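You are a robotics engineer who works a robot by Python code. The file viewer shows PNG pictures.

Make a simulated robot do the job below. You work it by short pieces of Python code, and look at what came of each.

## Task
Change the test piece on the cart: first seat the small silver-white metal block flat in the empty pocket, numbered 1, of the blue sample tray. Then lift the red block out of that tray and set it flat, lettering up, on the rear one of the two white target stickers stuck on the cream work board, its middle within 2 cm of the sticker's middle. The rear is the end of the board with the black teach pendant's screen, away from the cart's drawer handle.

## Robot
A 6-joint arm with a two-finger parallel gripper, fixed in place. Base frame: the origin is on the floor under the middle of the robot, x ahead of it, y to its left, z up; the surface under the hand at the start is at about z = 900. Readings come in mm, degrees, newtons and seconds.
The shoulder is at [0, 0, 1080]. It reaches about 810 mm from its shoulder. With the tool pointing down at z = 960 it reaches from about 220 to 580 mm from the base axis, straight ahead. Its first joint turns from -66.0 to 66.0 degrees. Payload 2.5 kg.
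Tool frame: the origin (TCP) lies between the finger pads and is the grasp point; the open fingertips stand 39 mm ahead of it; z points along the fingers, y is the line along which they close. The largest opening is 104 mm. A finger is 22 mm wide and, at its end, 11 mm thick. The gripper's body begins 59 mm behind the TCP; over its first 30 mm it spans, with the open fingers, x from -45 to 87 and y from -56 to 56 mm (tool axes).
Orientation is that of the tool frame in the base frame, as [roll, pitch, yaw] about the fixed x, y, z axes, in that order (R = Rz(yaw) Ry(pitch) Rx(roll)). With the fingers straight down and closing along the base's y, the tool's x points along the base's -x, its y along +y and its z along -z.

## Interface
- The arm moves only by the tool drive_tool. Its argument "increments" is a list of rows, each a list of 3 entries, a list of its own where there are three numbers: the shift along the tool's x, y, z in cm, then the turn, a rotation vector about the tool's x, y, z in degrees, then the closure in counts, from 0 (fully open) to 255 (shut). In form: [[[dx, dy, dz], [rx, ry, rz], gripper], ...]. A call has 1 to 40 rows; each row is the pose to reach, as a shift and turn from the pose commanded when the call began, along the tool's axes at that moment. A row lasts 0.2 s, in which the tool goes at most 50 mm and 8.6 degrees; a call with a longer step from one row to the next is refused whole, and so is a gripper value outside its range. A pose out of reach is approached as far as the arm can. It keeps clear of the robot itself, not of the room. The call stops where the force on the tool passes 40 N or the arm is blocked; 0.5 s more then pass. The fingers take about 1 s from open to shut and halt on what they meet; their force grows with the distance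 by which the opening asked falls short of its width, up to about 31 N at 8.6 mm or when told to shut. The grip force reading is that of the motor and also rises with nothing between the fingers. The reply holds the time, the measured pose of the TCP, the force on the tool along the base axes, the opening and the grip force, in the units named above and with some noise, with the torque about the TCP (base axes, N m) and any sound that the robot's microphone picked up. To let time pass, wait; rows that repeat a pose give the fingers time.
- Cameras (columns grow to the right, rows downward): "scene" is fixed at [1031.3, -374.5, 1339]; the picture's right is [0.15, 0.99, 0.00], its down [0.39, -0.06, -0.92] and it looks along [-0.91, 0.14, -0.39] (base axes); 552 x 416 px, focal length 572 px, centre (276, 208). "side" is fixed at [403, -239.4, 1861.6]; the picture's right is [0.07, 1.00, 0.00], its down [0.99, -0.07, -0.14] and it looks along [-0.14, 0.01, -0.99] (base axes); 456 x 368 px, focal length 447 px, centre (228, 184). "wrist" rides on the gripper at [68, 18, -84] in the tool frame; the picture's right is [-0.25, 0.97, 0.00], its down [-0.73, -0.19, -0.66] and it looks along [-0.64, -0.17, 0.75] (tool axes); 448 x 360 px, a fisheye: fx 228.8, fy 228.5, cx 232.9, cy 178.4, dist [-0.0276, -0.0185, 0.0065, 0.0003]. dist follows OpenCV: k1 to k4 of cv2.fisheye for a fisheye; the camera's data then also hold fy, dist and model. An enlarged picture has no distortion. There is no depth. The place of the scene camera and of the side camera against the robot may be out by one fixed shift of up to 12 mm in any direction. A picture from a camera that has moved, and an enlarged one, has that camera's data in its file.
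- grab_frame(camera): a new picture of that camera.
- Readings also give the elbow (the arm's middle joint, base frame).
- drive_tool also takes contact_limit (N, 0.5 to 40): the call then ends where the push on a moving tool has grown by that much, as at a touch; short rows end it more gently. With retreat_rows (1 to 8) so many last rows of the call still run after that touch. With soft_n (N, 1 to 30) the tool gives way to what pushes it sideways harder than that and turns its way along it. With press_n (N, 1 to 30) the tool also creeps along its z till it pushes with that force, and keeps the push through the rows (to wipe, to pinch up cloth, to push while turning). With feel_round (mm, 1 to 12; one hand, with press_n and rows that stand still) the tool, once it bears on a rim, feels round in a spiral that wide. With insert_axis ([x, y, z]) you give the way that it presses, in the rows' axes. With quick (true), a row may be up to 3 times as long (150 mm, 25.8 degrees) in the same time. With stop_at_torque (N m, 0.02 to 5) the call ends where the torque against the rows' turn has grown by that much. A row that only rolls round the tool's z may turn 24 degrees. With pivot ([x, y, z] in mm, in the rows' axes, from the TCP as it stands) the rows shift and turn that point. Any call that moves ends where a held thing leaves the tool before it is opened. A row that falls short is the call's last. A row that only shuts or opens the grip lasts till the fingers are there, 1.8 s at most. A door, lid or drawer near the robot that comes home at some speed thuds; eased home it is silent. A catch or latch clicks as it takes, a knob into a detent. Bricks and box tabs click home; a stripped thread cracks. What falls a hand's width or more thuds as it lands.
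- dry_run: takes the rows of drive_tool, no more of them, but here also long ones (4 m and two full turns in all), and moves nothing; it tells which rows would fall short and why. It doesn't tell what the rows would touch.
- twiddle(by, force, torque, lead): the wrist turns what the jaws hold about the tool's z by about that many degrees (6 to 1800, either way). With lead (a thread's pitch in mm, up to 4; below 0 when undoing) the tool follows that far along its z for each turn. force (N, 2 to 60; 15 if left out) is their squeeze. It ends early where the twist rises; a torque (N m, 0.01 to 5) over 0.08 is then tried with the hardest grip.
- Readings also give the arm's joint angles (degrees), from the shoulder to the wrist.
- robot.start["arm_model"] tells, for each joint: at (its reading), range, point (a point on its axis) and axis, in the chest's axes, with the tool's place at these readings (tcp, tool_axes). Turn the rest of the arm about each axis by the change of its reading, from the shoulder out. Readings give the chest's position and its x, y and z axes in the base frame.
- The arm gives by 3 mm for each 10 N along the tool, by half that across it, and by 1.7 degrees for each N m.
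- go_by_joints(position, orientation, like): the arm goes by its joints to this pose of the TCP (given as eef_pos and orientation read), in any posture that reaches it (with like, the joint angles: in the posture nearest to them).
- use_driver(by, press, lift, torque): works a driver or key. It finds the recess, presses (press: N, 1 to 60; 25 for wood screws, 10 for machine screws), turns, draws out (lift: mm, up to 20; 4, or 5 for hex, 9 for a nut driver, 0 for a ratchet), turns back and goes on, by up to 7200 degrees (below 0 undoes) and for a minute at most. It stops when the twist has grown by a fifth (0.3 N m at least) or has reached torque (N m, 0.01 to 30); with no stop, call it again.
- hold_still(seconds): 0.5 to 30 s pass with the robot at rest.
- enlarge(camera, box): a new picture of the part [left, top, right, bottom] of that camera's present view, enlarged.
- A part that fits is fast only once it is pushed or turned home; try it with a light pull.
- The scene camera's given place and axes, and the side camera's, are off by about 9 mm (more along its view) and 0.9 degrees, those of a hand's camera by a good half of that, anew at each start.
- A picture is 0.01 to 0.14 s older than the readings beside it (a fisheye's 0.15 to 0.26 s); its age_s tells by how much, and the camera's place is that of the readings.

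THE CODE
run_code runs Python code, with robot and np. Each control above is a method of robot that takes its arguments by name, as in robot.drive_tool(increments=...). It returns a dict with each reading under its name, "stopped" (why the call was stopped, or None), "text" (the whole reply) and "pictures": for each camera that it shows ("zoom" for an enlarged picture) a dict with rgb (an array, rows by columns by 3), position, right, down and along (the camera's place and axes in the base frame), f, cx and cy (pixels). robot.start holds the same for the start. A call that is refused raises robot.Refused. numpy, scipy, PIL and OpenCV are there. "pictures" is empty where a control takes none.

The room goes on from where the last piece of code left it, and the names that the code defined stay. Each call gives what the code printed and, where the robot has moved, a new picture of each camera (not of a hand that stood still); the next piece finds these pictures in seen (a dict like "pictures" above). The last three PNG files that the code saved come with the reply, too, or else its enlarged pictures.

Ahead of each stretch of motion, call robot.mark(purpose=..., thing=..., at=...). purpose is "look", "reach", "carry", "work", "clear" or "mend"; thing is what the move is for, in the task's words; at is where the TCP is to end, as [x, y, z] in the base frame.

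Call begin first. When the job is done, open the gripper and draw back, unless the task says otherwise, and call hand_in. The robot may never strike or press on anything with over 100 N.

Request:
begin()

```text
The code runs in /workdir/runs/start0.
clock: 0.0
eef_pos: [353.4, -226.7, 1153.8]
orientation: [179.9, 0.0, 179.8]
force: [-0.1, -0.8, -0.6]
ft_torque: [0.01, 0.0, 0.0]
finger_gap: 104.2
gripper_force: 0.1
joint angles: [32.6, 22.0, 0.0, 76.4, -29.8, 98.0, -62.3]
elbow: [125.9, -81.9, 1375.7]
chest position: [0.8, 1.1, 1079.9]
chest axes: [[1.0, 0.0002, 0.0], [-0.0002, 1.0, 0.0], [0.0, 0.0, 1.0]]
at 0 s; pictures: scene, wrist, side
```

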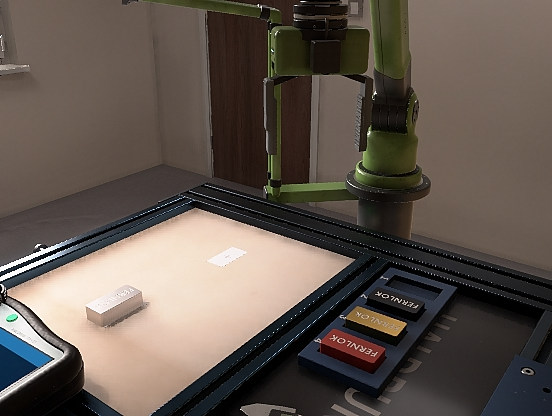

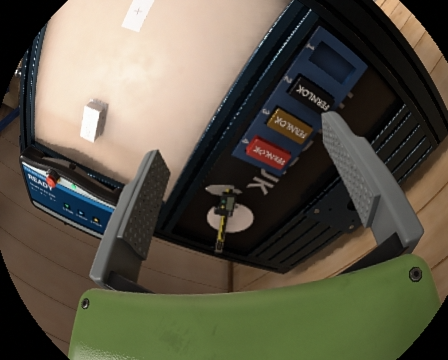

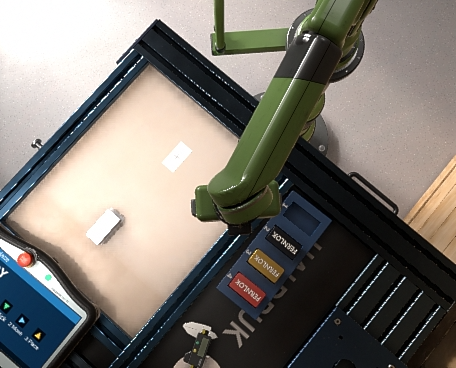

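```python
from PIL import Image
print(robot.start.keys())
print(robot.start['arm_model'])
for k,v in robot.start['pictures'].items():
    print(k,{a:b for a,b in v.items() if a!='rgb'})
Z={}
def zoom(name,cam,box):
    r=robot.enlarge(camera=cam,box=box)
    p=r['pictures']['zoom']; Z[name]=p
    Image.fromarray(p['rgb']).save(name+'.png')
    print(name,p['rgb'].shape,{a:b for a,b in p.items() if a!='rgb'})
    return p
zoom('s_blk','side',[70,195,146,256])
zoom('c_blk','scene',[70,270,162,340])
zoom('w_blk','wrist',[58,88,132,150])
```

```text
dict_keys(['stopped', 'text', 'clock', 'eef_pos', 'orientation', 'force', 'ft_torque', 'finger_gap', 'gripper_force', 'joint angles', 'elbow', 'chest position', 'chest axes', 'pictures', 'arm_model'])
{'at': [32.58, 22.04, 0.0, 76.38, -29.82, 97.95, -62.3], 'range': [[-64.0, 64.0], [-84.0, 118.0], [0.0, 0.0], [2.0, 147.0], [-164.0, 164.0], [-164.0, 164.0], [-172.0, 172.0]], 'point': [[0.0, 0.0, -115.0], [0.0, 0.0, 0.0], [31.3, -20.0, 91.8], [125.7, -80.4, 295.6], [201.1, -128.5, 310.0], [354.2, -226.3, 283.1], [354.2, -226.3, 219.1]], 'axis': [[0.0, 0.0, -1.0], [0.5385, 0.8426, 0.0], [0.0, 0.0, 0.0], [0.5385, 0.8426, 0.0], [0.8336, -0.5327, -0.1464], [0.7683, 0.4006, -0.4992], [0.0007, 0.001, -1.0]], 'slides': [False, False, False, False, False, False, False], 'tcp': [354.3, -226.1, 74.6], 'tool_axes': [[-1.0, 0.0032, -0.0007], [0.0032, 1.0, 0.001], [0.0007, 0.001, -1.0]]}
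scene {'position': array([1031.3, -374.5, 1339. ]), 'right': array([0.1513, 0.9885, 0.    ]), 'down': array([ 0.387 , -0.0592, -0.9202]), 'along': array([-0.9096,  0.1392, -0.3915]), 'f': 571.5, 'cx': 276.0, 'cy': 208.0, 'age_s': 0.027}
wrist {'position': array([ 286.5, -207.7, 1238.3]), 'right': array([0.2567, 0.9665, 0.0012]), 'down': array([ 0.7289, -0.1944,  0.6564]), 'along': array([ 0.6347, -0.1677, -0.7544]), 'f': 228.8, 'cx': 232.9, 'cy': 178.4, 'fy': 228.5, 'dist': array([-0.0276, -0.0185,  0.0065,  0.0003]), 'model': 'fisheye', 'age_s': 0.162}
side {'position': array([ 403. , -239.4, 1861.6]), 'right': array([0.0681, 0.9977, 0.    ]), 'down': array([ 0.9885, -0.0675, -0.1355]), 'along': array([-0.1352,  0.0092, -0.9908]), 'f': 447.0, 'cx': 228.0, 'cy': 184.0, 'age_s': 0.047}
s_blk (368, 456, 3) {'position': array([ 403. , -239.4, 1861.6]), 'right': array([0.0681, 0.9977, 0.    ]), 'down': array([ 0.9885, -0.0675, -0.1355]), 'along': array([-0.1352,  0.0092, -0.9908]), 'f': 2682.3, 'cx': 948.0, 'cy': -65.0, 'age_s': 0.047}
c_blk (416, 552, 3) {'position': array([1031.3, -374.5, 1339. ]), 'right': array([0.1513, 0.9885, 0.    ]), 'down': array([ 0.387 , -0.0592, -0.9202]), 'along': array([-0.9096,  0.1392, -0.3915]), 'f': 3396.2, 'cx': 1226.9, 'cy': -368.5, 'age_s': 0.027}
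w_blk (448, 448, 3) {'position': array([ 286.5, -207.7, 1238.3]), 'right': array([0.2567, 0.9665, 0.0012]), 'down': array([ 0.7289, -0.1944,  0.6564]), 'along': array([ 0.6347, -0.1677, -0.7544]), 'f': 731.5, 'cx': 797.7, 'cy': 479.4, 'age_s': 0.162}
at 0 s; pictures: s_blk.png, c_blk.png, w_blk.png
```

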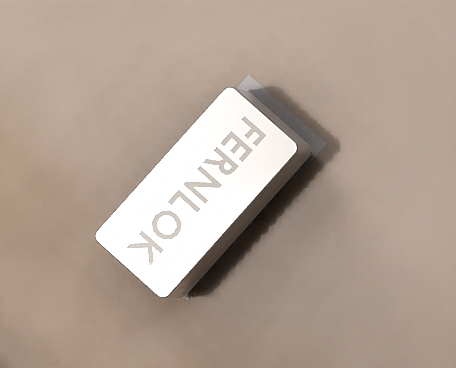

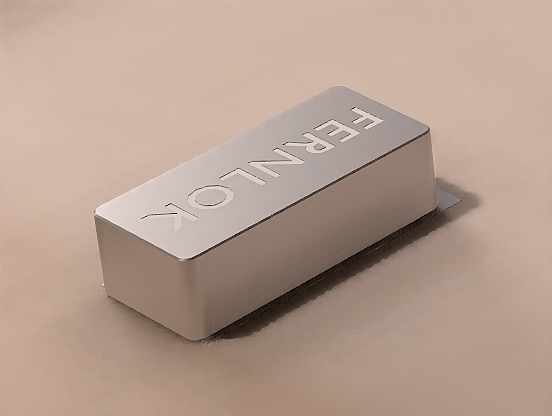

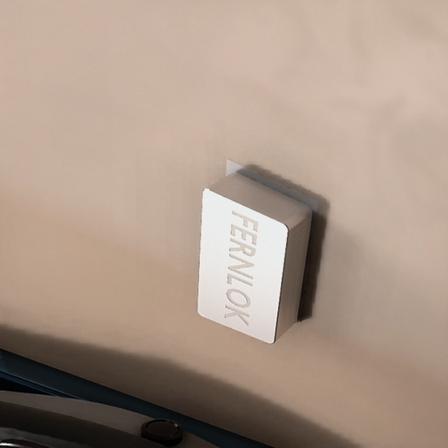

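```python
zoom('s_tray','side',[205,185,355,320])
zoom('c_tray','scene',[290,260,470,400])
zoom('w_tray','wrist',[225,20,375,185])
```

```text
s_tray (368, 456, 3) {'position': array([ 403. , -239.4, 1861.6]), 'right': array([0.0681, 0.9977, 0.    ]), 'down': array([ 0.9885, -0.0675, -0.1355]), 'along': array([-0.1352,  0.0092, -0.9908]), 'f': 1218.6, 'cx': 86.3, 'cy': -2.7, 'age_s': 0.047}
c_tray (416, 552, 3) {'position': array([1031.3, -374.5, 1339. ]), 'right': array([0.1513, 0.9885, 0.    ]), 'down': array([ 0.387 , -0.0592, -0.9202]), 'along': array([-0.9096,  0.1392, -0.3915]), 'f': 1698.1, 'cx': -33.0, 'cy': -154.5, 'age_s': 0.027}
w_tray (448, 448, 3) {'position': array([ 286.5, -207.7, 1238.3]), 'right': array([0.2567, 0.9665, 0.0012]), 'down': array([ 0.7289, -0.1944,  0.6564]), 'along': array([ 0.6347, -0.1677, -0.7544]), 'f': 403.0, 'cx': 37.9, 'cy': 434.1, 'age_s': 0.162}
at 0 s; pictures: s_tray.png, c_tray.png, w_tray.png
```

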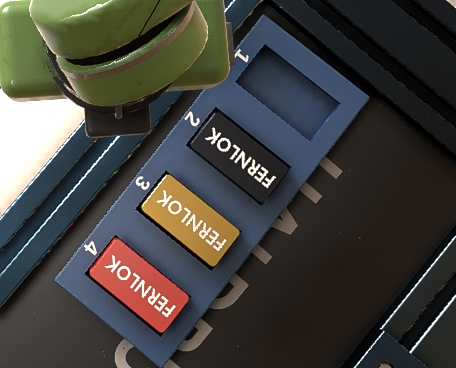

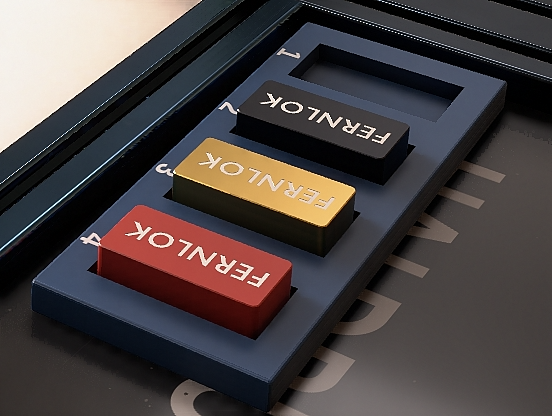

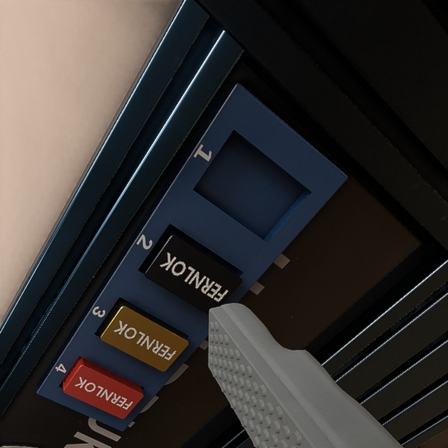

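```python
zoom('s_p','side',[260,190,340,260])
zoom('c_p','scene',[364,258,460,328])
zoom('w_p','wrist',[285,24,375,114])
```

```text
s_p (368, 456, 3) {'position': array([ 403. , -239.4, 1861.6]), 'right': array([0.0681, 0.9977, 0.    ]), 'down': array([ 0.9885, -0.0675, -0.1355]), 'along': array([-0.1352,  0.0092, -0.9908]), 'f': 2350.2, 'cx': -150.5, 'cy': -31.5, 'age_s': 0.047}
c_p (416, 552, 3) {'position': array([1031.3, -374.5, 1339. ]), 'right': array([0.1513, 0.9885, 0.    ]), 'down': array([ 0.387 , -0.0592, -0.9202]), 'along': array([-0.9096,  0.1392, -0.3915]), 'f': 3286.0, 'cx': -506.0, 'cy': -280.8, 'age_s': 0.027}
w_p (448, 448, 3) {'position': array([ 286.5, -207.7, 1238.3]), 'right': array([0.2567, 0.9665, 0.0012]), 'down': array([ 0.7289, -0.1944,  0.6564]), 'along': array([ 0.6347, -0.1677, -0.7544]), 'f': 608.5, 'cx': -137.8, 'cy': 627.9, 'age_s': 0.162}
at 0 s; pictures: s_p.png, c_p.png, w_p.png
```

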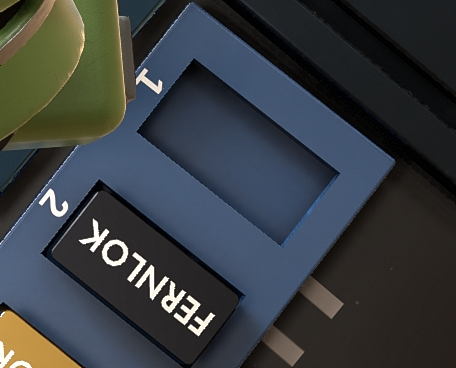

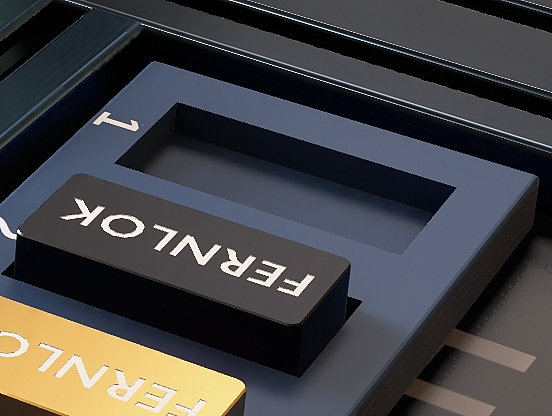

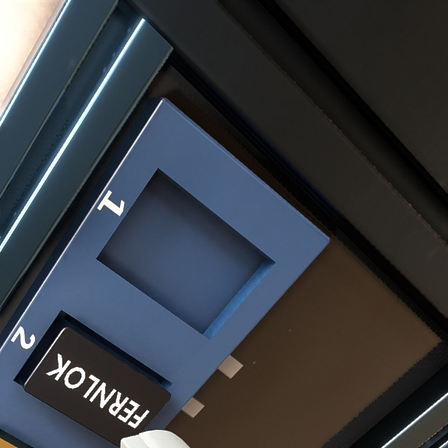

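```python
zoom('s_r','side',[212,248,292,318])
zoom('c_r','scene',[298,315,408,398])
zoom('w_r','wrist',[228,100,318,190])
```

```text
s_r (368, 456, 3) {'position': array([ 403. , -239.4, 1861.6]), 'right': array([0.0681, 0.9977, 0.    ]), 'down': array([ 0.9885, -0.0675, -0.1355]), 'along': array([-0.1352,  0.0092, -0.9908]), 'f': 2350.2, 'cx': 101.8, 'cy': -336.5, 'age_s': 0.047}
c_r (416, 552, 3) {'position': array([1031.3, -374.5, 1339. ]), 'right': array([0.1513, 0.9885, 0.    ]), 'down': array([ 0.387 , -0.0592, -0.9202]), 'along': array([-0.9096,  0.1392, -0.3915]), 'f': 2864.3, 'cx': -109.9, 'cy': -536.3, 'age_s': 0.027}
w_r (448, 448, 3) {'position': array([ 286.5, -207.7, 1238.3]), 'right': array([0.2567, 0.9665, 0.0012]), 'down': array([ 0.7289, -0.1944,  0.6564]), 'along': array([ 0.6347, -0.1677, -0.7544]), 'f': 1031.6, 'cx': 23.1, 'cy': 391.9, 'age_s': 0.162}
at 0 s; pictures: s_r.png, c_r.png, w_r.png
```

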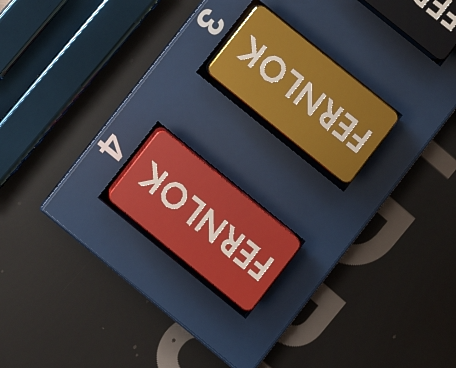

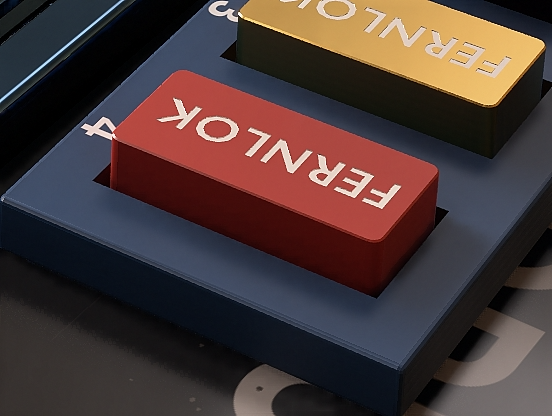

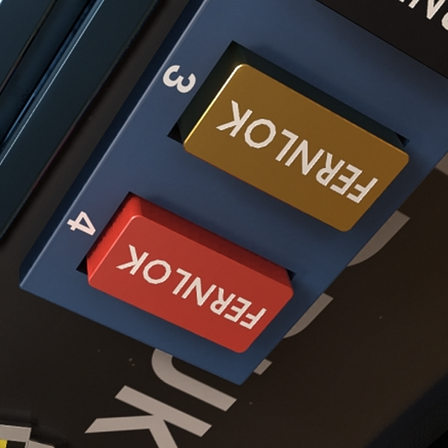

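```python
zoom('s_st','side',[140,127,216,188])
zoom('c_st','scene',[182,222,274,292])
zoom('w_st','wrist',[105,0,175,60])
```

```text
s_st (368, 456, 3) {'position': array([ 403. , -239.4, 1861.6]), 'right': array([0.0681, 0.9977, 0.    ]), 'down': array([ 0.9885, -0.0675, -0.1355]), 'along': array([-0.1352,  0.0092, -0.9908]), 'f': 2682.3, 'cx': 528.0, 'cy': 343.0, 'age_s': 0.047}
c_st (416, 552, 3) {'position': array([1031.3, -374.5, 1339. ]), 'right': array([0.1513, 0.9885, 0.    ]), 'down': array([ 0.387 , -0.0592, -0.9202]), 'along': array([-0.9096,  0.1392, -0.3915]), 'f': 3396.2, 'cx': 561.3, 'cy': -83.2, 'age_s': 0.027}
w_st (448, 448, 3) {'position': array([ 286.5, -207.7, 1238.3]), 'right': array([0.2567, 0.9665, 0.0012]), 'down': array([ 0.7289, -0.1944,  0.6564]), 'along': array([ 0.6347, -0.1677, -0.7544]), 'f': 666.2, 'cx': 621.8, 'cy': 842.6, 'age_s': 0.162}
at 0 s; pictures: s_st.png, c_st.png, w_st.png
```

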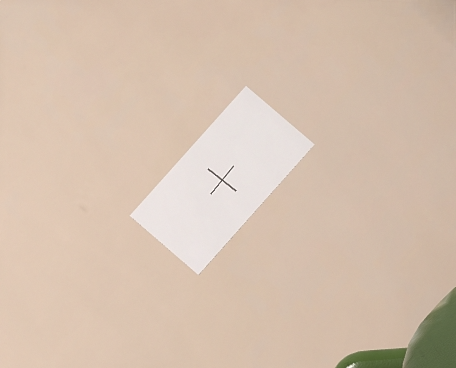

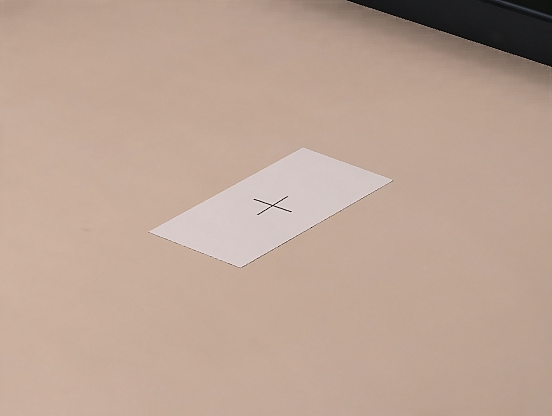

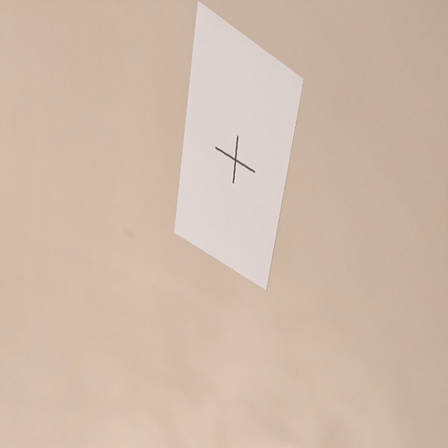

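```python
from scipy.spatial.transform import Rotation as Rot
from scipy.optimize import least_squares
import cv2
def ray(p,u,v):
    d=p['right']*(u-p['cx'])/p['f']+p['down']*(v-p['cy'])/p['f']+p['along']
    return p['position'],d/np.linalg.norm(d)
def tri(rs):
    A=np.zeros((3,3));b=np.zeros(3)
    for o,d in rs:
        M=np.eye(3)-np.outer(d,d);A+=M;b+=M@o
    x=np.linalg.solve(A,b)
    return x,[np.linalg.norm((np.eye(3)-np.outer(d,d))@(x-o)) for o,d in rs]
OBS={
'A':{'s_st':(246,86),'c_st':(304,148),'w_st':(198,1)},
'B':{'s_st':(314,145),'c_st':(393,180),'w_st':(303,78)},
'C':{'s_st':(199,274),'c_st':(242,267),'w_st':(267,290)},
'D':{'s_st':(130,216),'c_st':(148,232),'w_st':(174,233)},
'X':{'s_st':(222.5,180),'c_st':(272.5,205.5),'w_st':(235.5,159.5)},
'P1':{'s_p':(194,59),'c_p':(177,102),'w_p':(158,168)},
'P2':{'s_p':(340,174),'c_p':(457,187),'w_p':(275,262)},
'P3':{'s_p':(282,245),'c_p':(404,254),'w_p':(209,338)},
'P4':{'s_p':(136,131),'c_p':(114,163),'w_p':(96,258)},
'T1':{'s_p':(191,3),'c_p':(154,62),'w_p':(163,97)},
'T2':{'s_p':(394,159),'c_p':(537,176),'w_p':(330,238)},
'R1':{'s_r':(160,122),'w_r':(131,192)},
'R2':{'s_r':(306,240),'c_r':(449,210),'w_r':(296,274)},
'R3':{'s_r':(246,317),'c_r':(377,297)},
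'R4':{'s_r':(98,198),'c_r':(93,180),'w_r':(78,270)},
'T4':{'s_r':(41,208),'c_r':(1,199),'w_r':(20,285)},
'T3':{'c_r':(400,368),'w_r':(240,385)},
'SA':{'s_blk':(248,75),'w_blk':(227,159)},
'SB':{'s_blk':(326,143),'c_blk':(462,200),'w_blk':(320,200)},
}
for k,o in OBS.items():
    x,e=tri([ray(Z[n],*uv) for n,uv in o.items()])
    print(k,x.round(1),np.round(e,1))
zoom('c_g','scene',[240,20,400,170])
zoom('w_f1','wrist',[80,135,200,295])
zoom('w_f2','wrist',[300,100,440,270])
```

```text
A [ 182.3 -321.4  908. ] [11.3  4.1 10.1]
B [ 205.7 -298.3  908.6] [11.   3.5  9.7]
C [ 250.2 -341.8  910.2] [11.   2.9  9.5]
D [ 227.2 -365.5  909.6] [10.9  3.1  9.7]
X [ 216.4 -331.8  909.1] [11.   3.2  9.8]
P1 [330.9 -93.8 922.6] [10.2  3.6  8.2]
P2 [380.5 -40.5 922.5] [9.9 3.9 7.8]
P3 [406.9 -65.9 922.8] [9.9 4.5 7.6]
P4 [ 357.8 -119.5  923.3] [9.9 3.8 7.8]
T1 [308.3 -92.4 921.2] [10.4  3.7  8.3]
T2 [376.6 -18.  921.3] [10.5  4.   8.3]
R1 [ 456.3 -219.   950.2] [1.8 1.8]
R2 [ 513.8 -166.1  924.4] [7.2 3.7 5.8]
R3 [ 535.8 -190.1  915.8] [1.8 1.8]
R4 [ 491.7 -244.4  924.7] [7.  3.1 5.9]
T4 [ 493.9 -266.8  923.3] [6.8 2.9 5.7]
T3 [ 569.1 -193.4  924.5] [0.9 0.9]
SA [ 314.7 -479.7  905.3] [9.5 9.5]
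SB [ 340.4 -449.3  910.5] [9.9 1.4 9.1]
c_g (416, 552, 3) {'position': array([1031.3, -374.5, 1339. ]), 'right': array([0.1513, 0.9885, 0.    ]), 'down': array([ 0.387 , -0.0592, -0.9202]), 'along': array([-0.9096,  0.1392, -0.3915]), 'f': 1584.9, 'cx': 154.0, 'cy': 521.4, 'age_s': 0.027}
w_f1 (448, 448, 3) {'position': array([ 286.5, -207.7, 1238.3]), 'right': array([0.2567, 0.9665, 0.0012]), 'down': array([ 0.7289, -0.1944,  0.6564]), 'along': array([ 0.6347, -0.1677, -0.7544]), 'f': 473.6, 'cx': 479.5, 'cy': 110.4, 'age_s': 0.162}
w_f2 (448, 448, 3) {'position': array([ 286.5, -207.7, 1238.3]), 'right': array([0.2567, 0.9665, 0.0012]), 'down': array([ 0.7289, -0.1944,  0.6564]), 'along': array([ 0.6347, -0.1677, -0.7544]), 'f': 360.5, 'cx': -107.7, 'cy': 202.5, 'age_s': 0.162}
at 0 s; pictures: c_g.png, w_f1.png, w_f2.png
```

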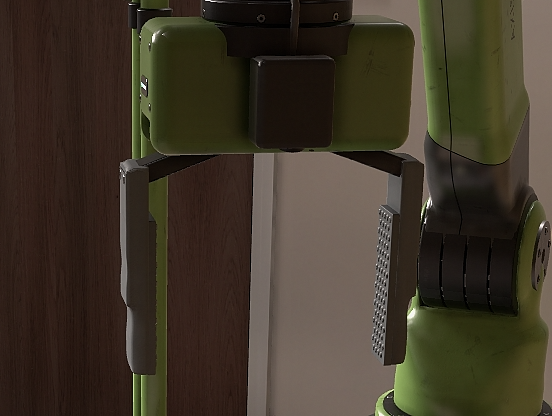

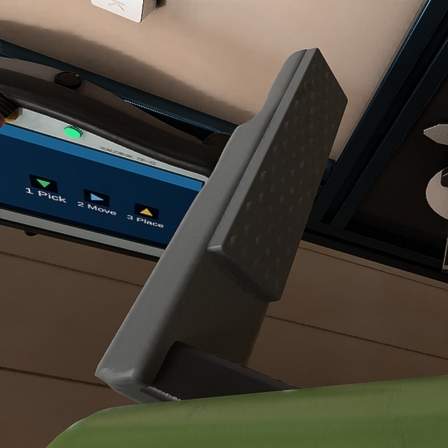

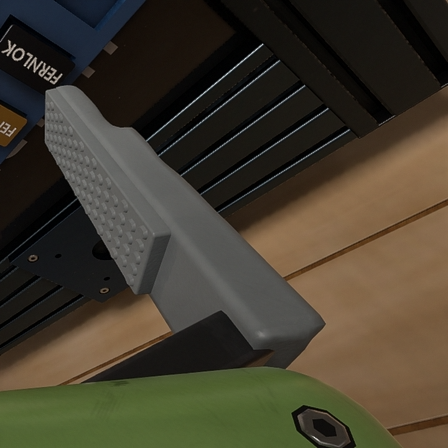

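```python
def Rof(o): return Rot.from_euler('xyz',o,degrees=True).as_matrix()
def proj(p,X):
    d=np.asarray(X,float)-p['position']
    return np.array([p['cx']+p['f']*(d@p['right'])/(d@p['along']),p['cy']+p['f']*(d@p['down'])/(d@p['along'])]).T
p0=np.array(robot.start['eef_pos']);R0=Rof(robot.start['orientation'])
for n in ['w_f1','w_f2','c_g']:
    for t in [(11,-52,39),(-11,-52,39),(11,52,39),(-11,52,39),(-11,63,39),(-11,-63,39)]:
        print(n,t,proj(Z[n],p0+R0@np.array(t)).round(1))
w=robot.start['pictures']['wrist']
print(R0.T@(w['position']-p0),R0.T@w['right'],R0.T@w['down'],R0.T@w['along'])
def zoom(name,cam,box,save=True):
    r=robot.enlarge(camera=cam,box=[int(round(b)) for b in box])
    p=r['pictures']['zoom']; p['cam']=cam; p['pose']=POSE; Z[name]=p
    if save: Image.fromarray(p['rgb']).save(name+'.png')
    return p
POSE=(p0,R0)
for n,p in Z.items():
    p['cam']={'s':'side','c':'scene','w':'wrist'}[n[0]];p['pose']=POSE
def show(name,g=0.6,s=2):
    im=(255*(Z[name]['rgb']/255.)**g).astype(np.uint8)
    Image.fromarray(cv2.resize(im,None,fx=s,fy=s,interpolation=cv2.INTER_CUBIC)).save(name+'.png')
zoom('c_f1','scene',[230,90,322,160],False);show('c_f1')
zoom('c_f2','scene',[315,88,407,158],False);show('c_f2')
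zoom('s_g','side',[185,165,290,245],False);show('s_g')
```

```text
w_f1 (11, -52, 39) [296.2  20.3]
w_f1 (-11, -52, 39) [329.9  77.7]
w_f1 (11, 52, 39) [657.4 -68.7]
w_f1 (-11, 52, 39) [658.5   5. ]
w_f1 (-11, 63, 39) [698.2  -3.8]
w_f1 (-11, -63, 39) [299.4  84.4]
w_f2 (11, -52, 39) [-247.2  133.9]
w_f2 (-11, -52, 39) [-221.6  177.6]
w_f2 (11, 52, 39) [27.7 66.2]
w_f2 (-11, 52, 39) [ 28.5 122.3]
w_f2 (-11, 63, 39) [ 58.7 115.6]
w_f2 (-11, -63, 39) [-244.8  182.7]
c_g (11, -52, 39) [133.4 377.8]
c_g (-11, -52, 39) [140.1 392.8]
c_g (11, 52, 39) [353.5 367.3]
c_g (-11, 52, 39) [366.2 381.7]
c_g (-11, 63, 39) [389.6 380.6]
c_g (-11, -63, 39) [115.7 394. ]
[ 66.9659148   18.91381133 -84.46711784] [-2.53324722e-01  9.67390783e-01  4.88415318e-04] [-0.72957414 -0.19070855 -0.65673385] [-0.63528152 -0.16679989  0.75411003]
at 0 s; pictures: c_f1.png, c_f2.png, s_g.png
```

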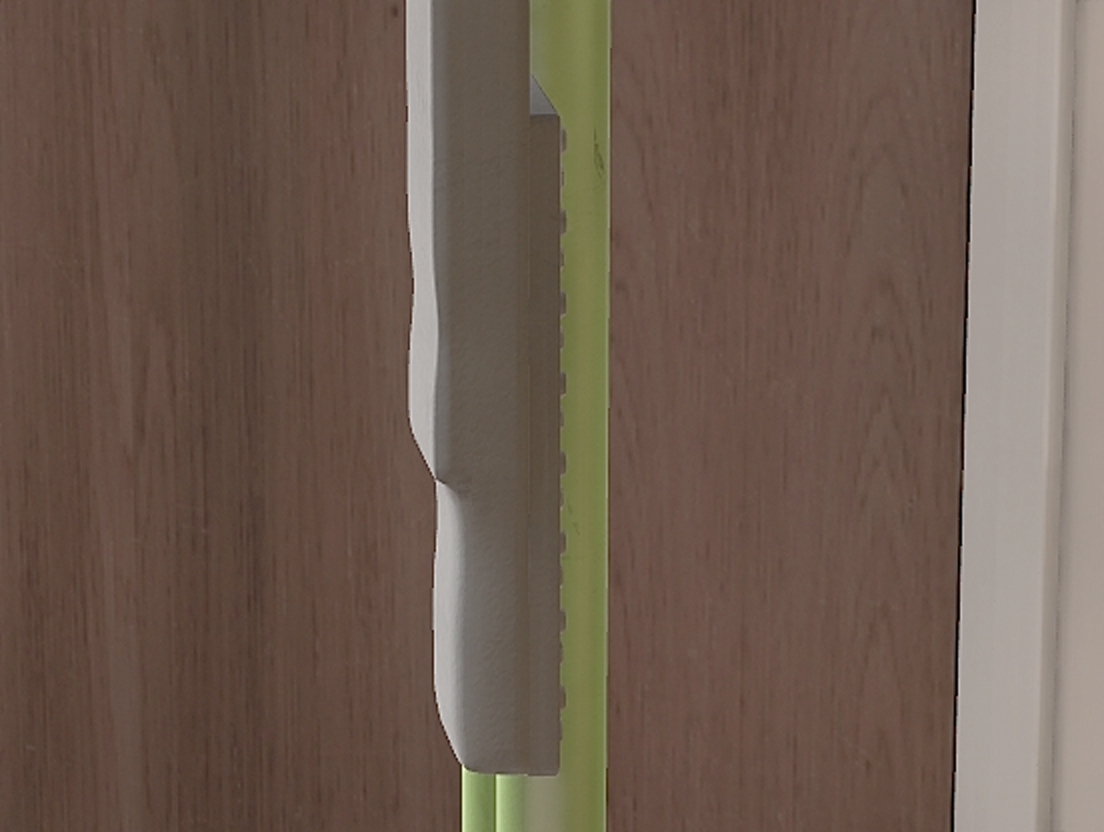

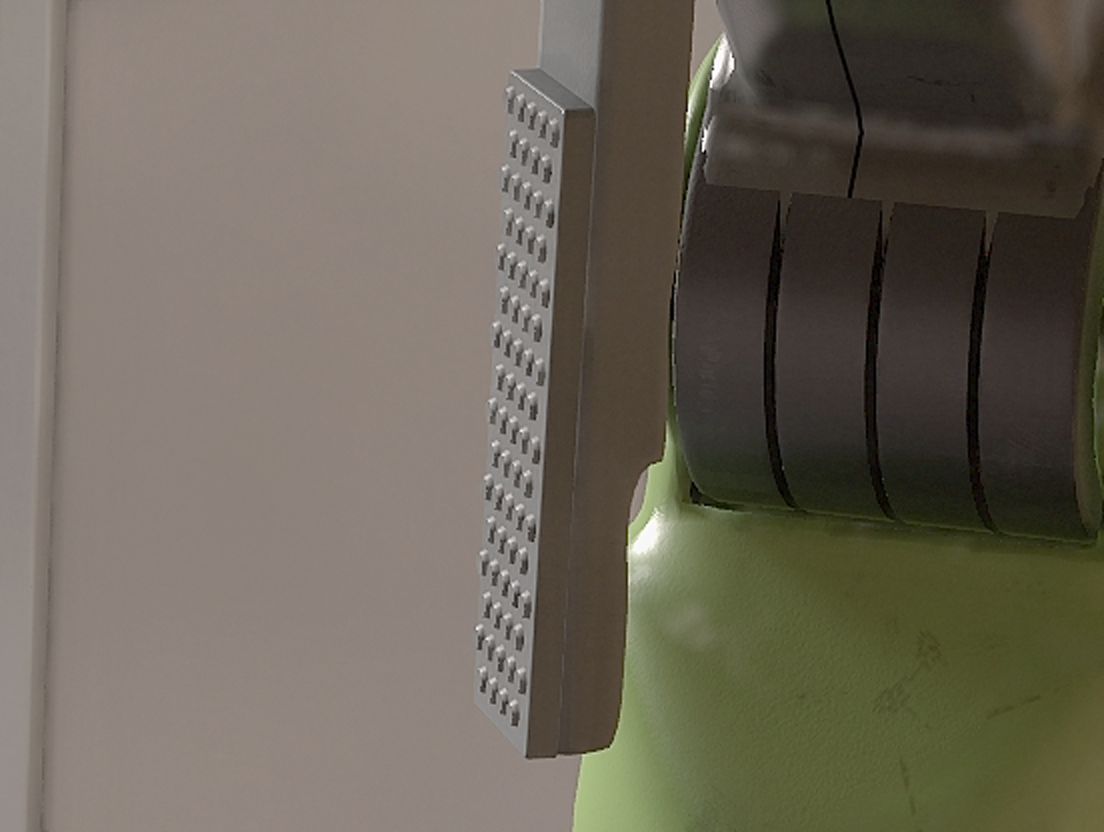

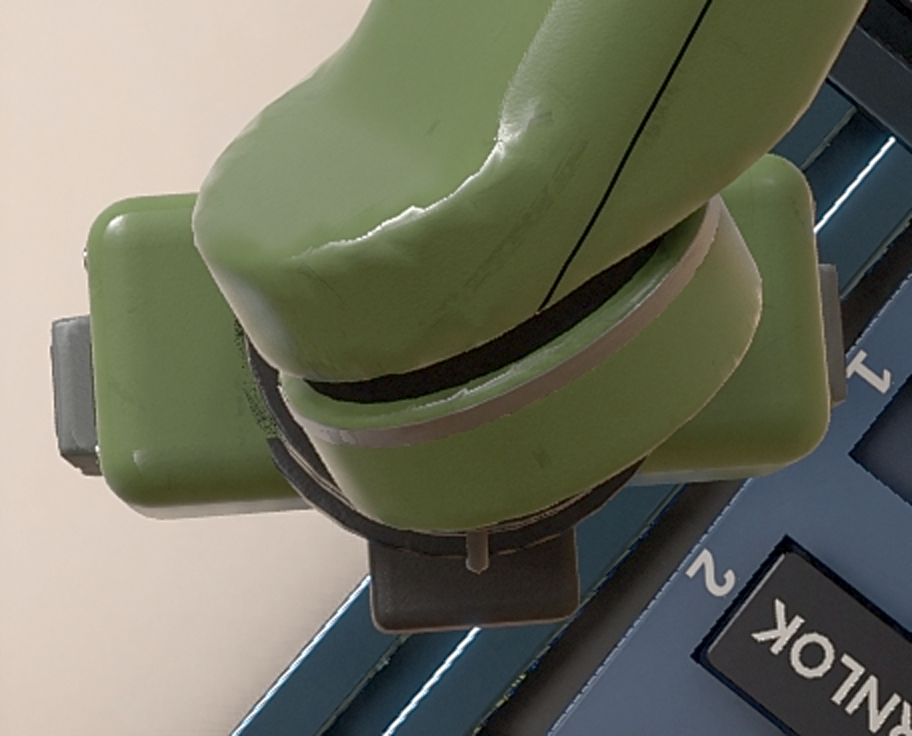

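```python
def camRT(p):
    M=np.stack([p['right'],p['down'],p['along']],1)
    U,_,Vt=np.linalg.svd(M);return U@Vt,np.array(p['position'],float)
Rw,tw=camRT(w)
HE=[(R0.T@Rw,R0.T@(tw-p0))]
am=robot.start['arm_model']
HE.append((np.array(am['tool_axes'])@Rw,np.array(am['tool_axes'])@(tw-np.array(am['tcp'])-[0,0,1080])))
print(HE[1])
def he():
    return Rot.from_matrix([h[0] for h in HE]).mean().as_matrix(),np.mean([h[1] for h in HE],0)
CI={'scene':0,'side':1,'wrist':2}
def fix(p,c):
    R,t=camRT(p);k=c[CI[p['cam']]]
    R2=R@Rot.from_rotvec(np.radians(k[3:])).as_matrix()
    q=dict(p);q.update(position=t+R@k[:3],right=R2[:,0],down=R2[:,1],along=R2[:,2]);return q
h=lambda u,v:((u+.5)/2-.5,(v+.5)/2-.5)
# (image, sx, sy, 'tip'/'top', grip-state, uv)
TOBS=[('c_f1',-1,-1,'top',0,h(559,114)),('c_f1',-1,-1,'tip',0,h(559,775)),
('c_f2',-1,1,'top',0,h(563,111)),('c_f2',1,1,'top',0,h(512,72)),('c_f2',-1,1,'tip',0,h(526,758)),('c_f2',1,1,'tip',0,h(474,702)),
('w_f1',1,-1,'tip',0,(318,48)),('w_f1',-1,-1,'tip',0,(348,97)),('w_f1',1,-1,'top',0,(220,251)),('w_f1',-1,-1,'top',0,(280,299)),
('w_f2',1,1,'tip',0,(46,91)),('w_f2',-1,1,'tip',0,(46,143)),('w_f2',1,1,'top',0,(155,235)),('w_f2',-1,1,'top',0,(136,294))]
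GAP=[104.2]
PLANES=[['A','B','C','D','X','SA','SB'],['P1','P2','P3','P4','R1','R2','R3','R4']]
def BA(verbose=True):
    global CAL,PT,TP
    keys=list(OBS);n=len(keys);ng=len(GAP)
    x0=np.concatenate([np.zeros(18),[11,73],np.ravel([[g/2+.5,39] for g in GAP]),np.zeros(3)]+[tri([ray(Z[m],*uv) for m,uv in OBS[k].items()])[0] for k in keys])
    o=20+2*ng+3
    def res(x,lab=None):
        c=x[:18].reshape(3,6);wd,L=x[18:20];G=x[20:20+2*ng].reshape(ng,2);sh=x[o-3:o];P=dict(zip(keys,x[o:].reshape(n,3)))
        used={m for k in keys for m in OBS[k]}|{t[0] for t in TOBS}
        F={m:fix(Z[m],c) for m in used};r=[]
        for k in keys:
            for m,uv in OBS[k].items():
                e=proj(F[m],P[k])-uv-.5;r+=list(e/1.0)
                if lab is not None: lab.append((k,m,e.round(1)))
        for m,sx,sy,e_,gi,uv in TOBS:
            pp,RR=Z[m]['pose'];X=pp+RR@np.array([sx*wd,sy*G[gi,0],G[gi,1]-(L if e_=='top' else 0)])
            e=proj(F[m],X)-uv-.5;r+=list(e/1.5)
            if lab is not None: lab.append(((sx,sy,e_),m,e.round(1)))
        for pl in PLANES:
            z=np.array([P[k][2] for k in pl]);r+=list((z-z.mean())/0.1)
        for i,nm in enumerate(['scene','side']):
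            R,_=camRT(robot.start['pictures'][nm]);r+=list((c[i,:3]-R.T@sh)/[6,6,9])+list(c[i,3:]/0.6)
        r+=list(sh/6)+list(c[2,:3]/3.5)+list(c[2,3:]/0.35)
        r+=[(wd-11)/.5,(G[0,0]-52.4)/.5,(G[0,1]-39)/.5]
        return np.array(r)
    s=least_squares(res,x0,loss='soft_l1',f_scale=2,x_scale='jac')
    x=s.x;CAL=x[:18].reshape(3,6);PT=dict(zip(keys,x[o:].reshape(n,3)));TP=x[18:o-3]
    sd=np.sqrt(np.diag(np.linalg.pinv(s.jac.T@s.jac)))
    lab=[];res(x,lab)
    if verbose:
        print('cost',s.cost,len(s.fun));print(CAL.round(2));print('tool',TP.round(2))
        for i,k in enumerate(keys):print(k,PT[k].round(1),sd[o+3*i:o+3*i+3].round(1))
        print([l for l in lab if np.abs(l[2]).max()>2])
BA()
```

```text
(array([[-2.53621494e-01, -7.29985152e-01, -6.34671998e-01],
       [ 9.67309510e-01, -1.91416566e-01, -1.66382844e-01],
       [-2.83732579e-05, -6.56118571e-01,  7.54658804e-01]]), array([ 67.80029,  18.26674, -83.72906]))
cost 26.874837562029363 173
[[-0.73 10.87 -2.13  0.23 -0.52 -0.4 ]
 [-9.32  8.43 11.25 -0.16  0.5   0.35]
 [-5.38 -7.06 -1.68  0.15 -0.32 -0.19]]
tool [10.41 69.28 52.66 38.92]
A [ 182.3 -326.6  900.1] [1.5 1.  1.8]
B [ 205.4 -303.6  900.1] [1.3 0.8 1.8]
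C [ 249.8 -347.6  900.1] [1.1 1.  1.8]
D [ 226.7 -371.3  900.1] [1.2 1.2 1.8]
X [ 216.  -337.3  900.1] [1.3 1.  1.8]
P1 [331.5 -97.8 913.5] [0.8 1.  1.6]
P2 [381.5 -44.1 913.5] [0.9 1.4 1.6]
P3 [408.5 -69.3 913.5] [0.9 1.3 1.6]
P4 [ 358.7 -123.5  913.5] [0.8 0.9 1.6]
T1 [308.6 -96.4 912.4] [0.9 1.  1.7]
T2 [377.6 -21.6 912.6] [0.9 1.6 1.7]
R1 [ 467.2 -223.4  913.5] [1.  0.6 1.6]
R2 [ 516.7 -170.3  913.5] [1.3 0.8 1.6]
R3 [ 544.  -195.8  913.5] [1.5 0.8 1.6]
R4 [ 494.4 -249.5  913.5] [1.2 0.6 1.6]
T4 [ 496.7 -272.   912.1] [1.2 0.7 1.6]
T3 [ 566.8 -197.7  913.2] [1.7 0.9 1.7]
SA [ 314.6 -482.8  900.1] [1.  1.9 1.8]
SB [ 340.8 -456.1  900.1] [1.  1.7 1.8]
[((1, -1, 'top'), 'w_f1', array([ 2.2, -2.5])), ((-1, 1, 'tip'), 'w_f2', array([-1.3, -2.2]))]
at 0 s; pictures: none, as the robot has not moved
```

```python
def onz(n,uv,z):
    p=fix(Z[n],CAL);uv=np.atleast_2d(np.asarray(uv,float))+.5
    d=np.outer((uv[:,0]-p['cx'])/p['f'],p['right'])+np.outer((uv[:,1]-p['cy'])/p['f'],p['down'])+p['along']
    return p['position']+d*((z-p['position'][2])/d[:,2])[:,None]
from scipy.ndimage import map_coordinates,gaussian_filter
def rect_pts(q,m=4,k=14):
    x,y,z,a,L,W=q;a=np.radians(a);u=np.array([np.cos(a),np.sin(a),0]);v=np.array([-u[1],u[0],0]);c=np.array([x,y,z])
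    P=[];N=[];S=[]
    for i,(n_,t_,d,l) in enumerate([(u,v,L/2,W/2),(v,u,W/2,L/2),(-u,v,L/2,W/2),(-v,u,W/2,L/2)]):
        for s in np.linspace(-1,1,k): P.append(c+n_*d+t_*s*(l-m));N.append(n_);S.append(i)
    return np.array(P),np.array(N),np.array(S)
def fit_rect(q,names,rng=(8,4,3),fixed=(),skip={},m=4):
    q=np.array(q,float);free=[i for i in range(6) if i not in fixed]
    for rg in rng:
        D=[]
        for n in names:
            p=fix(Z[n],CAL);P,N,S=rect_pts(q,m);a=proj(p,P)-.5
            t=proj(p,P+np.cross(N,[0,0,1])*.1)-.5-a;t/=np.linalg.norm(t,axis=1)[:,None];nn=np.c_[-t[:,1],t[:,0]]
            im=gaussian_filter(p['rgb'].astype(float)**.6,(.8,.8,0));s=np.arange(-rg,rg+.01,.25)
            xy=a[:,None]+nn[:,None]*s[None,:,None]
            pr=np.stack([map_coordinates(im[...,c],[xy[...,1],xy[...,0]],order=3,mode='nearest') for c in range(3)],-1)
            g=np.linalg.norm(np.gradient(pr,axis=1),axis=2);e=xy[np.arange(len(a)),g.argmax(1)]
            ok=(a[:,0]>3)&(a[:,1]>3)&(a[:,0]<im.shape[1]-3)&(a[:,1]<im.shape[0]-3)&~np.isin(S,skip.get(n,[]))
            D.append((p,e,nn,ok))
        def res(x):
            qq=q.copy();qq[free]=x;P,_,_=rect_pts(qq,m)
            return np.concatenate([(((proj(p,P)-.5)-e)*nn).sum(1)[ok] for p,e,nn,ok in D])
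        s=least_squares(res,q[free],loss='cauchy',f_scale=1);q[free]=s.x
    print('fit',q.round(2),'med err',np.median(np.abs(s.fun)).round(2));return q
def draw(n,qs,g=.7,s=2):
    p=fix(Z[n],CAL);im=cv2.resize((255*(p['rgb']/255.)**g).astype(np.uint8),None,fx=s,fy=s,interpolation=cv2.INTER_CUBIC)
    for q in qs:
        for a in proj(p,rect_pts(q,0)[0]): cv2.circle(im,(int(a[0]*s),int(a[1]*s)),1,(0,255,0),-1)
    Image.fromarray(im).save(n+'_d.png')
for k,o in {'F':{'s_blk':(265,130),'c_blk':(384,118),'w_blk':(257,222)},'Fr':{'s_r':(258,281),'c_r':(383,208),'w_r':(252,329)}}.items():
    print(k,tri([ray(fix(Z[n],CAL),*uv) for n,uv in o.items()]))
c=onz('s_blk',[(230,83),(301,146),(165,301),(92,237)],924);print(c)
SIL=fit_rect([*c.mean(0),-45,np.linalg.norm(c[0]-c[3]),np.linalg.norm(c[0]-c[1])],['s_blk','c_blk','w_blk'])
c=onz('s_r',[(158,124),(304,240),(252,311),(105,193)],927);print(c)
RED=fit_rect([*c.mean(0),47,SIL[4],SIL[5]],['s_r','c_r','w_r'])
b=SIL.copy();b[2]=900
draw('c_blk',[SIL,b]);draw('w_blk',[SIL,b]);draw('c_r',[RED])
```

```text
F (array([ 336.76762335, -472.56684846,  921.43636735]), [np.float64(0.7795961446782561), np.float64(0.27821809220442306), np.float64(0.667276732479174)])
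Fr (array([ 528.86671942, -190.75304516,  925.59416343]), [np.float64(0.24737133961287253), np.float64(0.04967993627766341), np.float64(0.27404123934378954)])
[[ 319.29503141 -483.26569575  924.        ]
 [ 342.80238103 -459.84380372  924.        ]
 [ 392.08477674 -508.30701525  924.        ]
 [ 368.51620338 -532.35074377  924.        ]]
fit [ 355.38 -497.09  921.08  -45.04   69.01   33.15] med err 0.23
[[ 467.17023451 -224.42943923  927.        ]
 [ 515.02910576 -172.0092983   927.        ]
 [ 539.91182897 -194.1305894   927.        ]
 [ 491.61692149 -246.79389851  927.        ]]
fit [ 504.6  -209.56  925.11   47.01   69.33   34.08] med err 0.49
at 0 s; pictures: c_blk_d.png, w_blk_d.png, c_r_d.png
```

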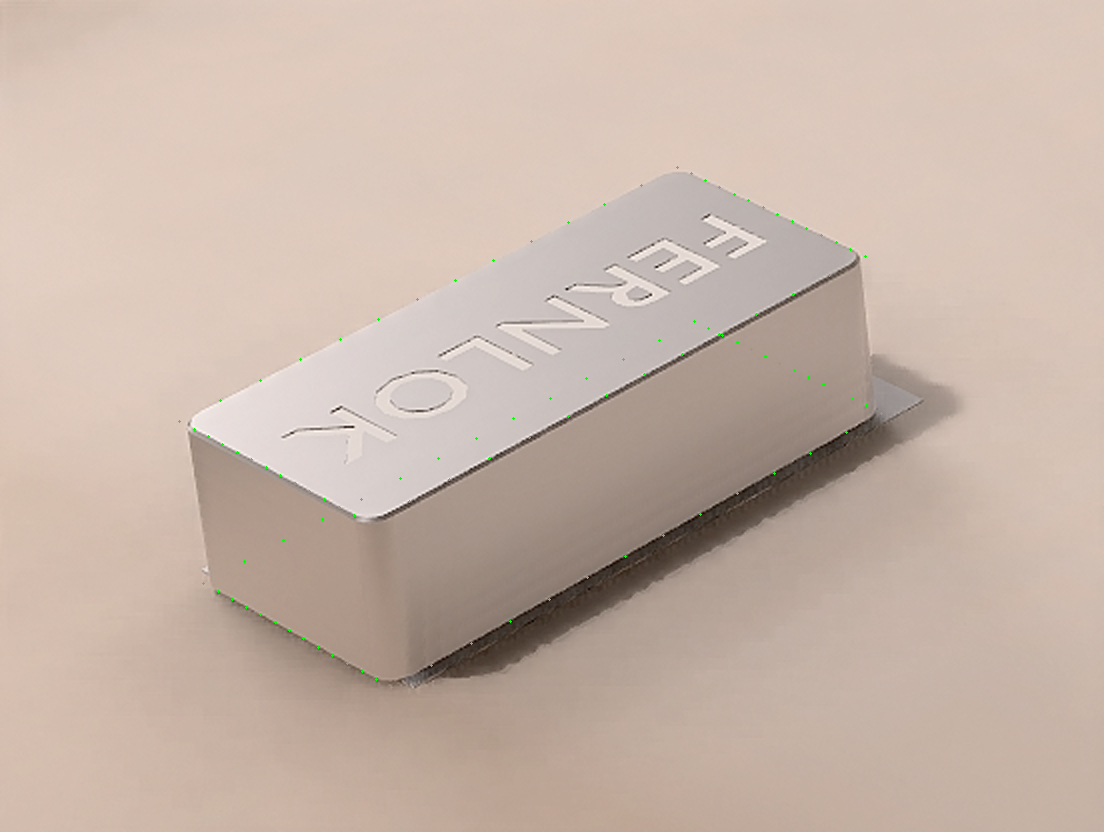

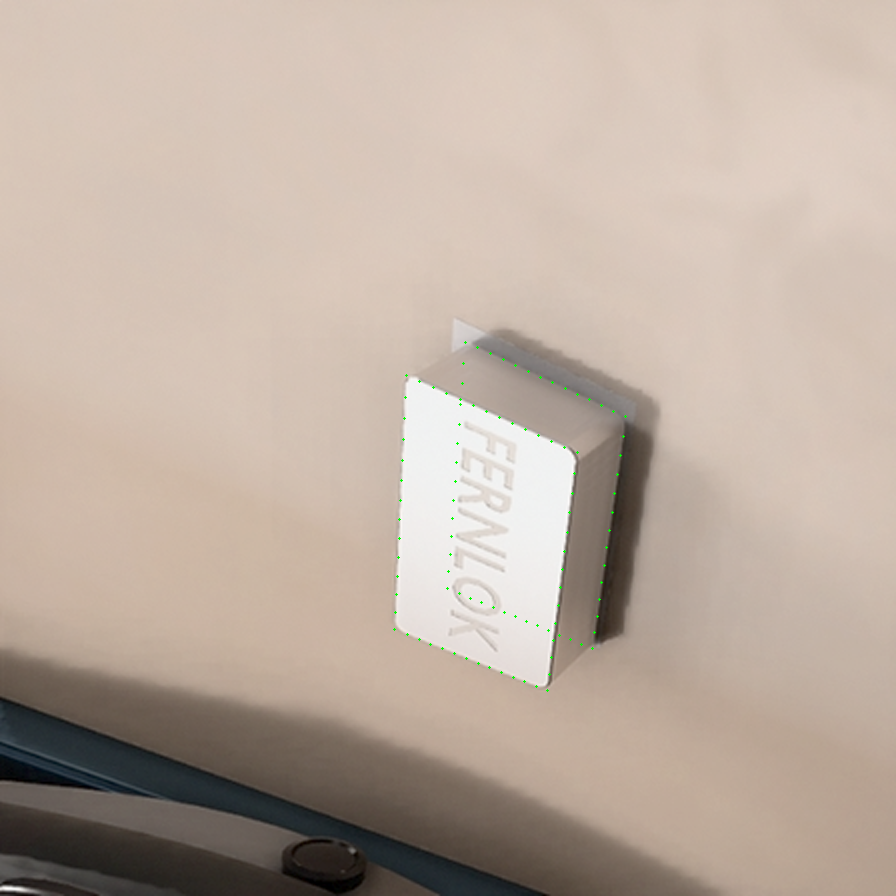

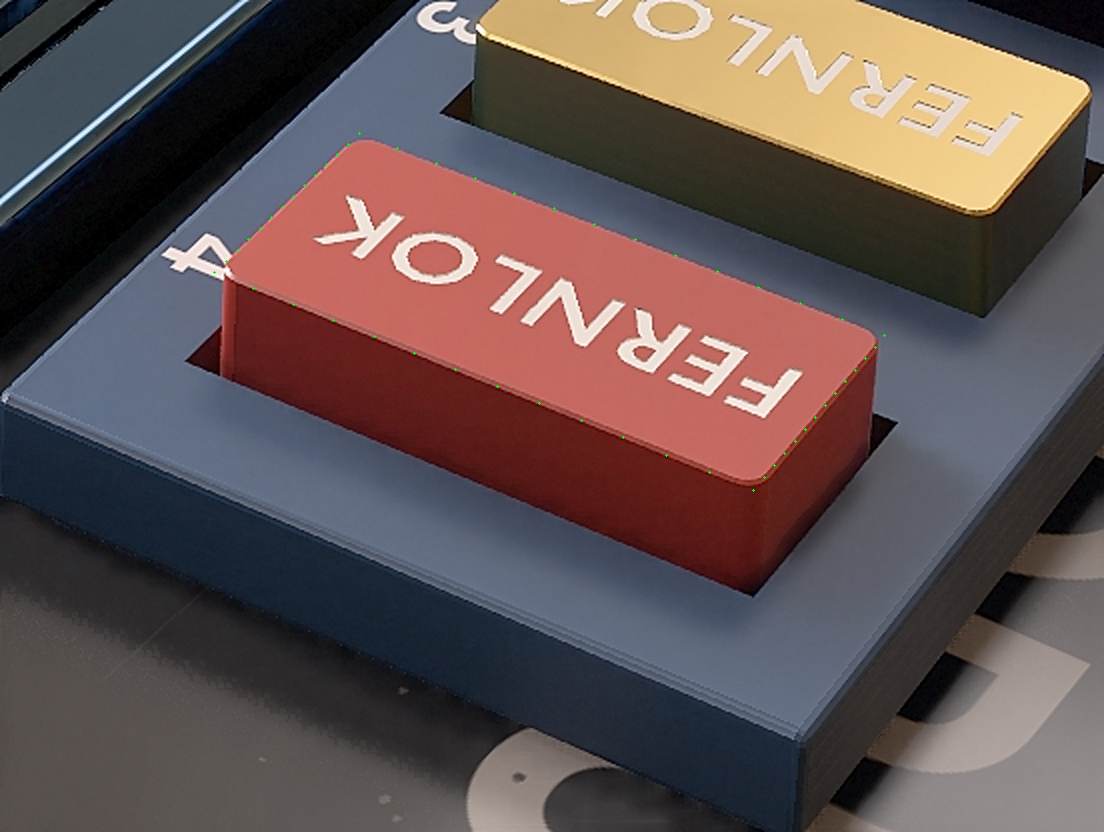

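```python
POC=fit_rect([*np.mean([PT[k] for k in ['P1','P2','P3','P4']],0),47,73.5,37.3],['s_p','c_p','w_p'],rng=(3,2),m=2)
CMD=(np.array(am['tcp'])+[0,0,1080],np.array(am['tool_axes']).T)
CMD=(CMD[0],Rot.from_matrix(CMD[1]).as_matrix())
def Ry_(yaw): return Rof([180,0,yaw])
def row(p,R,g):
    return [list(map(float,CMD[1].T@(np.asarray(p,float)-CMD[0])/10)),list(map(float,Rot.from_matrix(CMD[1].T@R).as_rotvec(degrees=True))),int(round(g))]
for y1,y2 in [(225,137),(135,47),(135,227)]:
    rows=[row([355.4,-497,1020],Ry_(y1),0),row([355.4,-497,950],Ry_(y1),0),row([355.4,-497,1020],Ry_(y1),0),row([370,-84,1020],Ry_(y2),0),row([370,-84,954],Ry_(y2),0),row([505,-210,1020],Ry_(y2),0),row([505,-210,954],Ry_(y2),0)]
    r=robot.dry_run(increments=rows);print(y1,y2,r['text'])
zoom('s_pend','side',[0,170,200,368],False);show('s_pend',.7)
zoom('c_pend','scene',[0,240,240,416],False);show('c_pend',.7)
```

```text
fit [370.   -83.87 913.4   46.98  73.47  37.74] med err 0.24
225 137 would fall short: row 1, 2, 3 (row 1: the arm is stretched; short by 43.0 mm and 6.0 degrees; another posture of the arm reaches the last pose)
135 47 would fall short: row 1, 2, 3 (row 1: the arm is stretched; short by 43.0 mm and 6.0 degrees; another posture of the arm reaches the last pose)
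135 227 would fall short: row 1, 2, 3 (row 1: the arm is stretched; short by 43.0 mm and 6.0 degrees; another posture of the arm reaches the last pose)
at 0 s; pictures: scene, wrist, side, s_pend.png, c_pend.png
```

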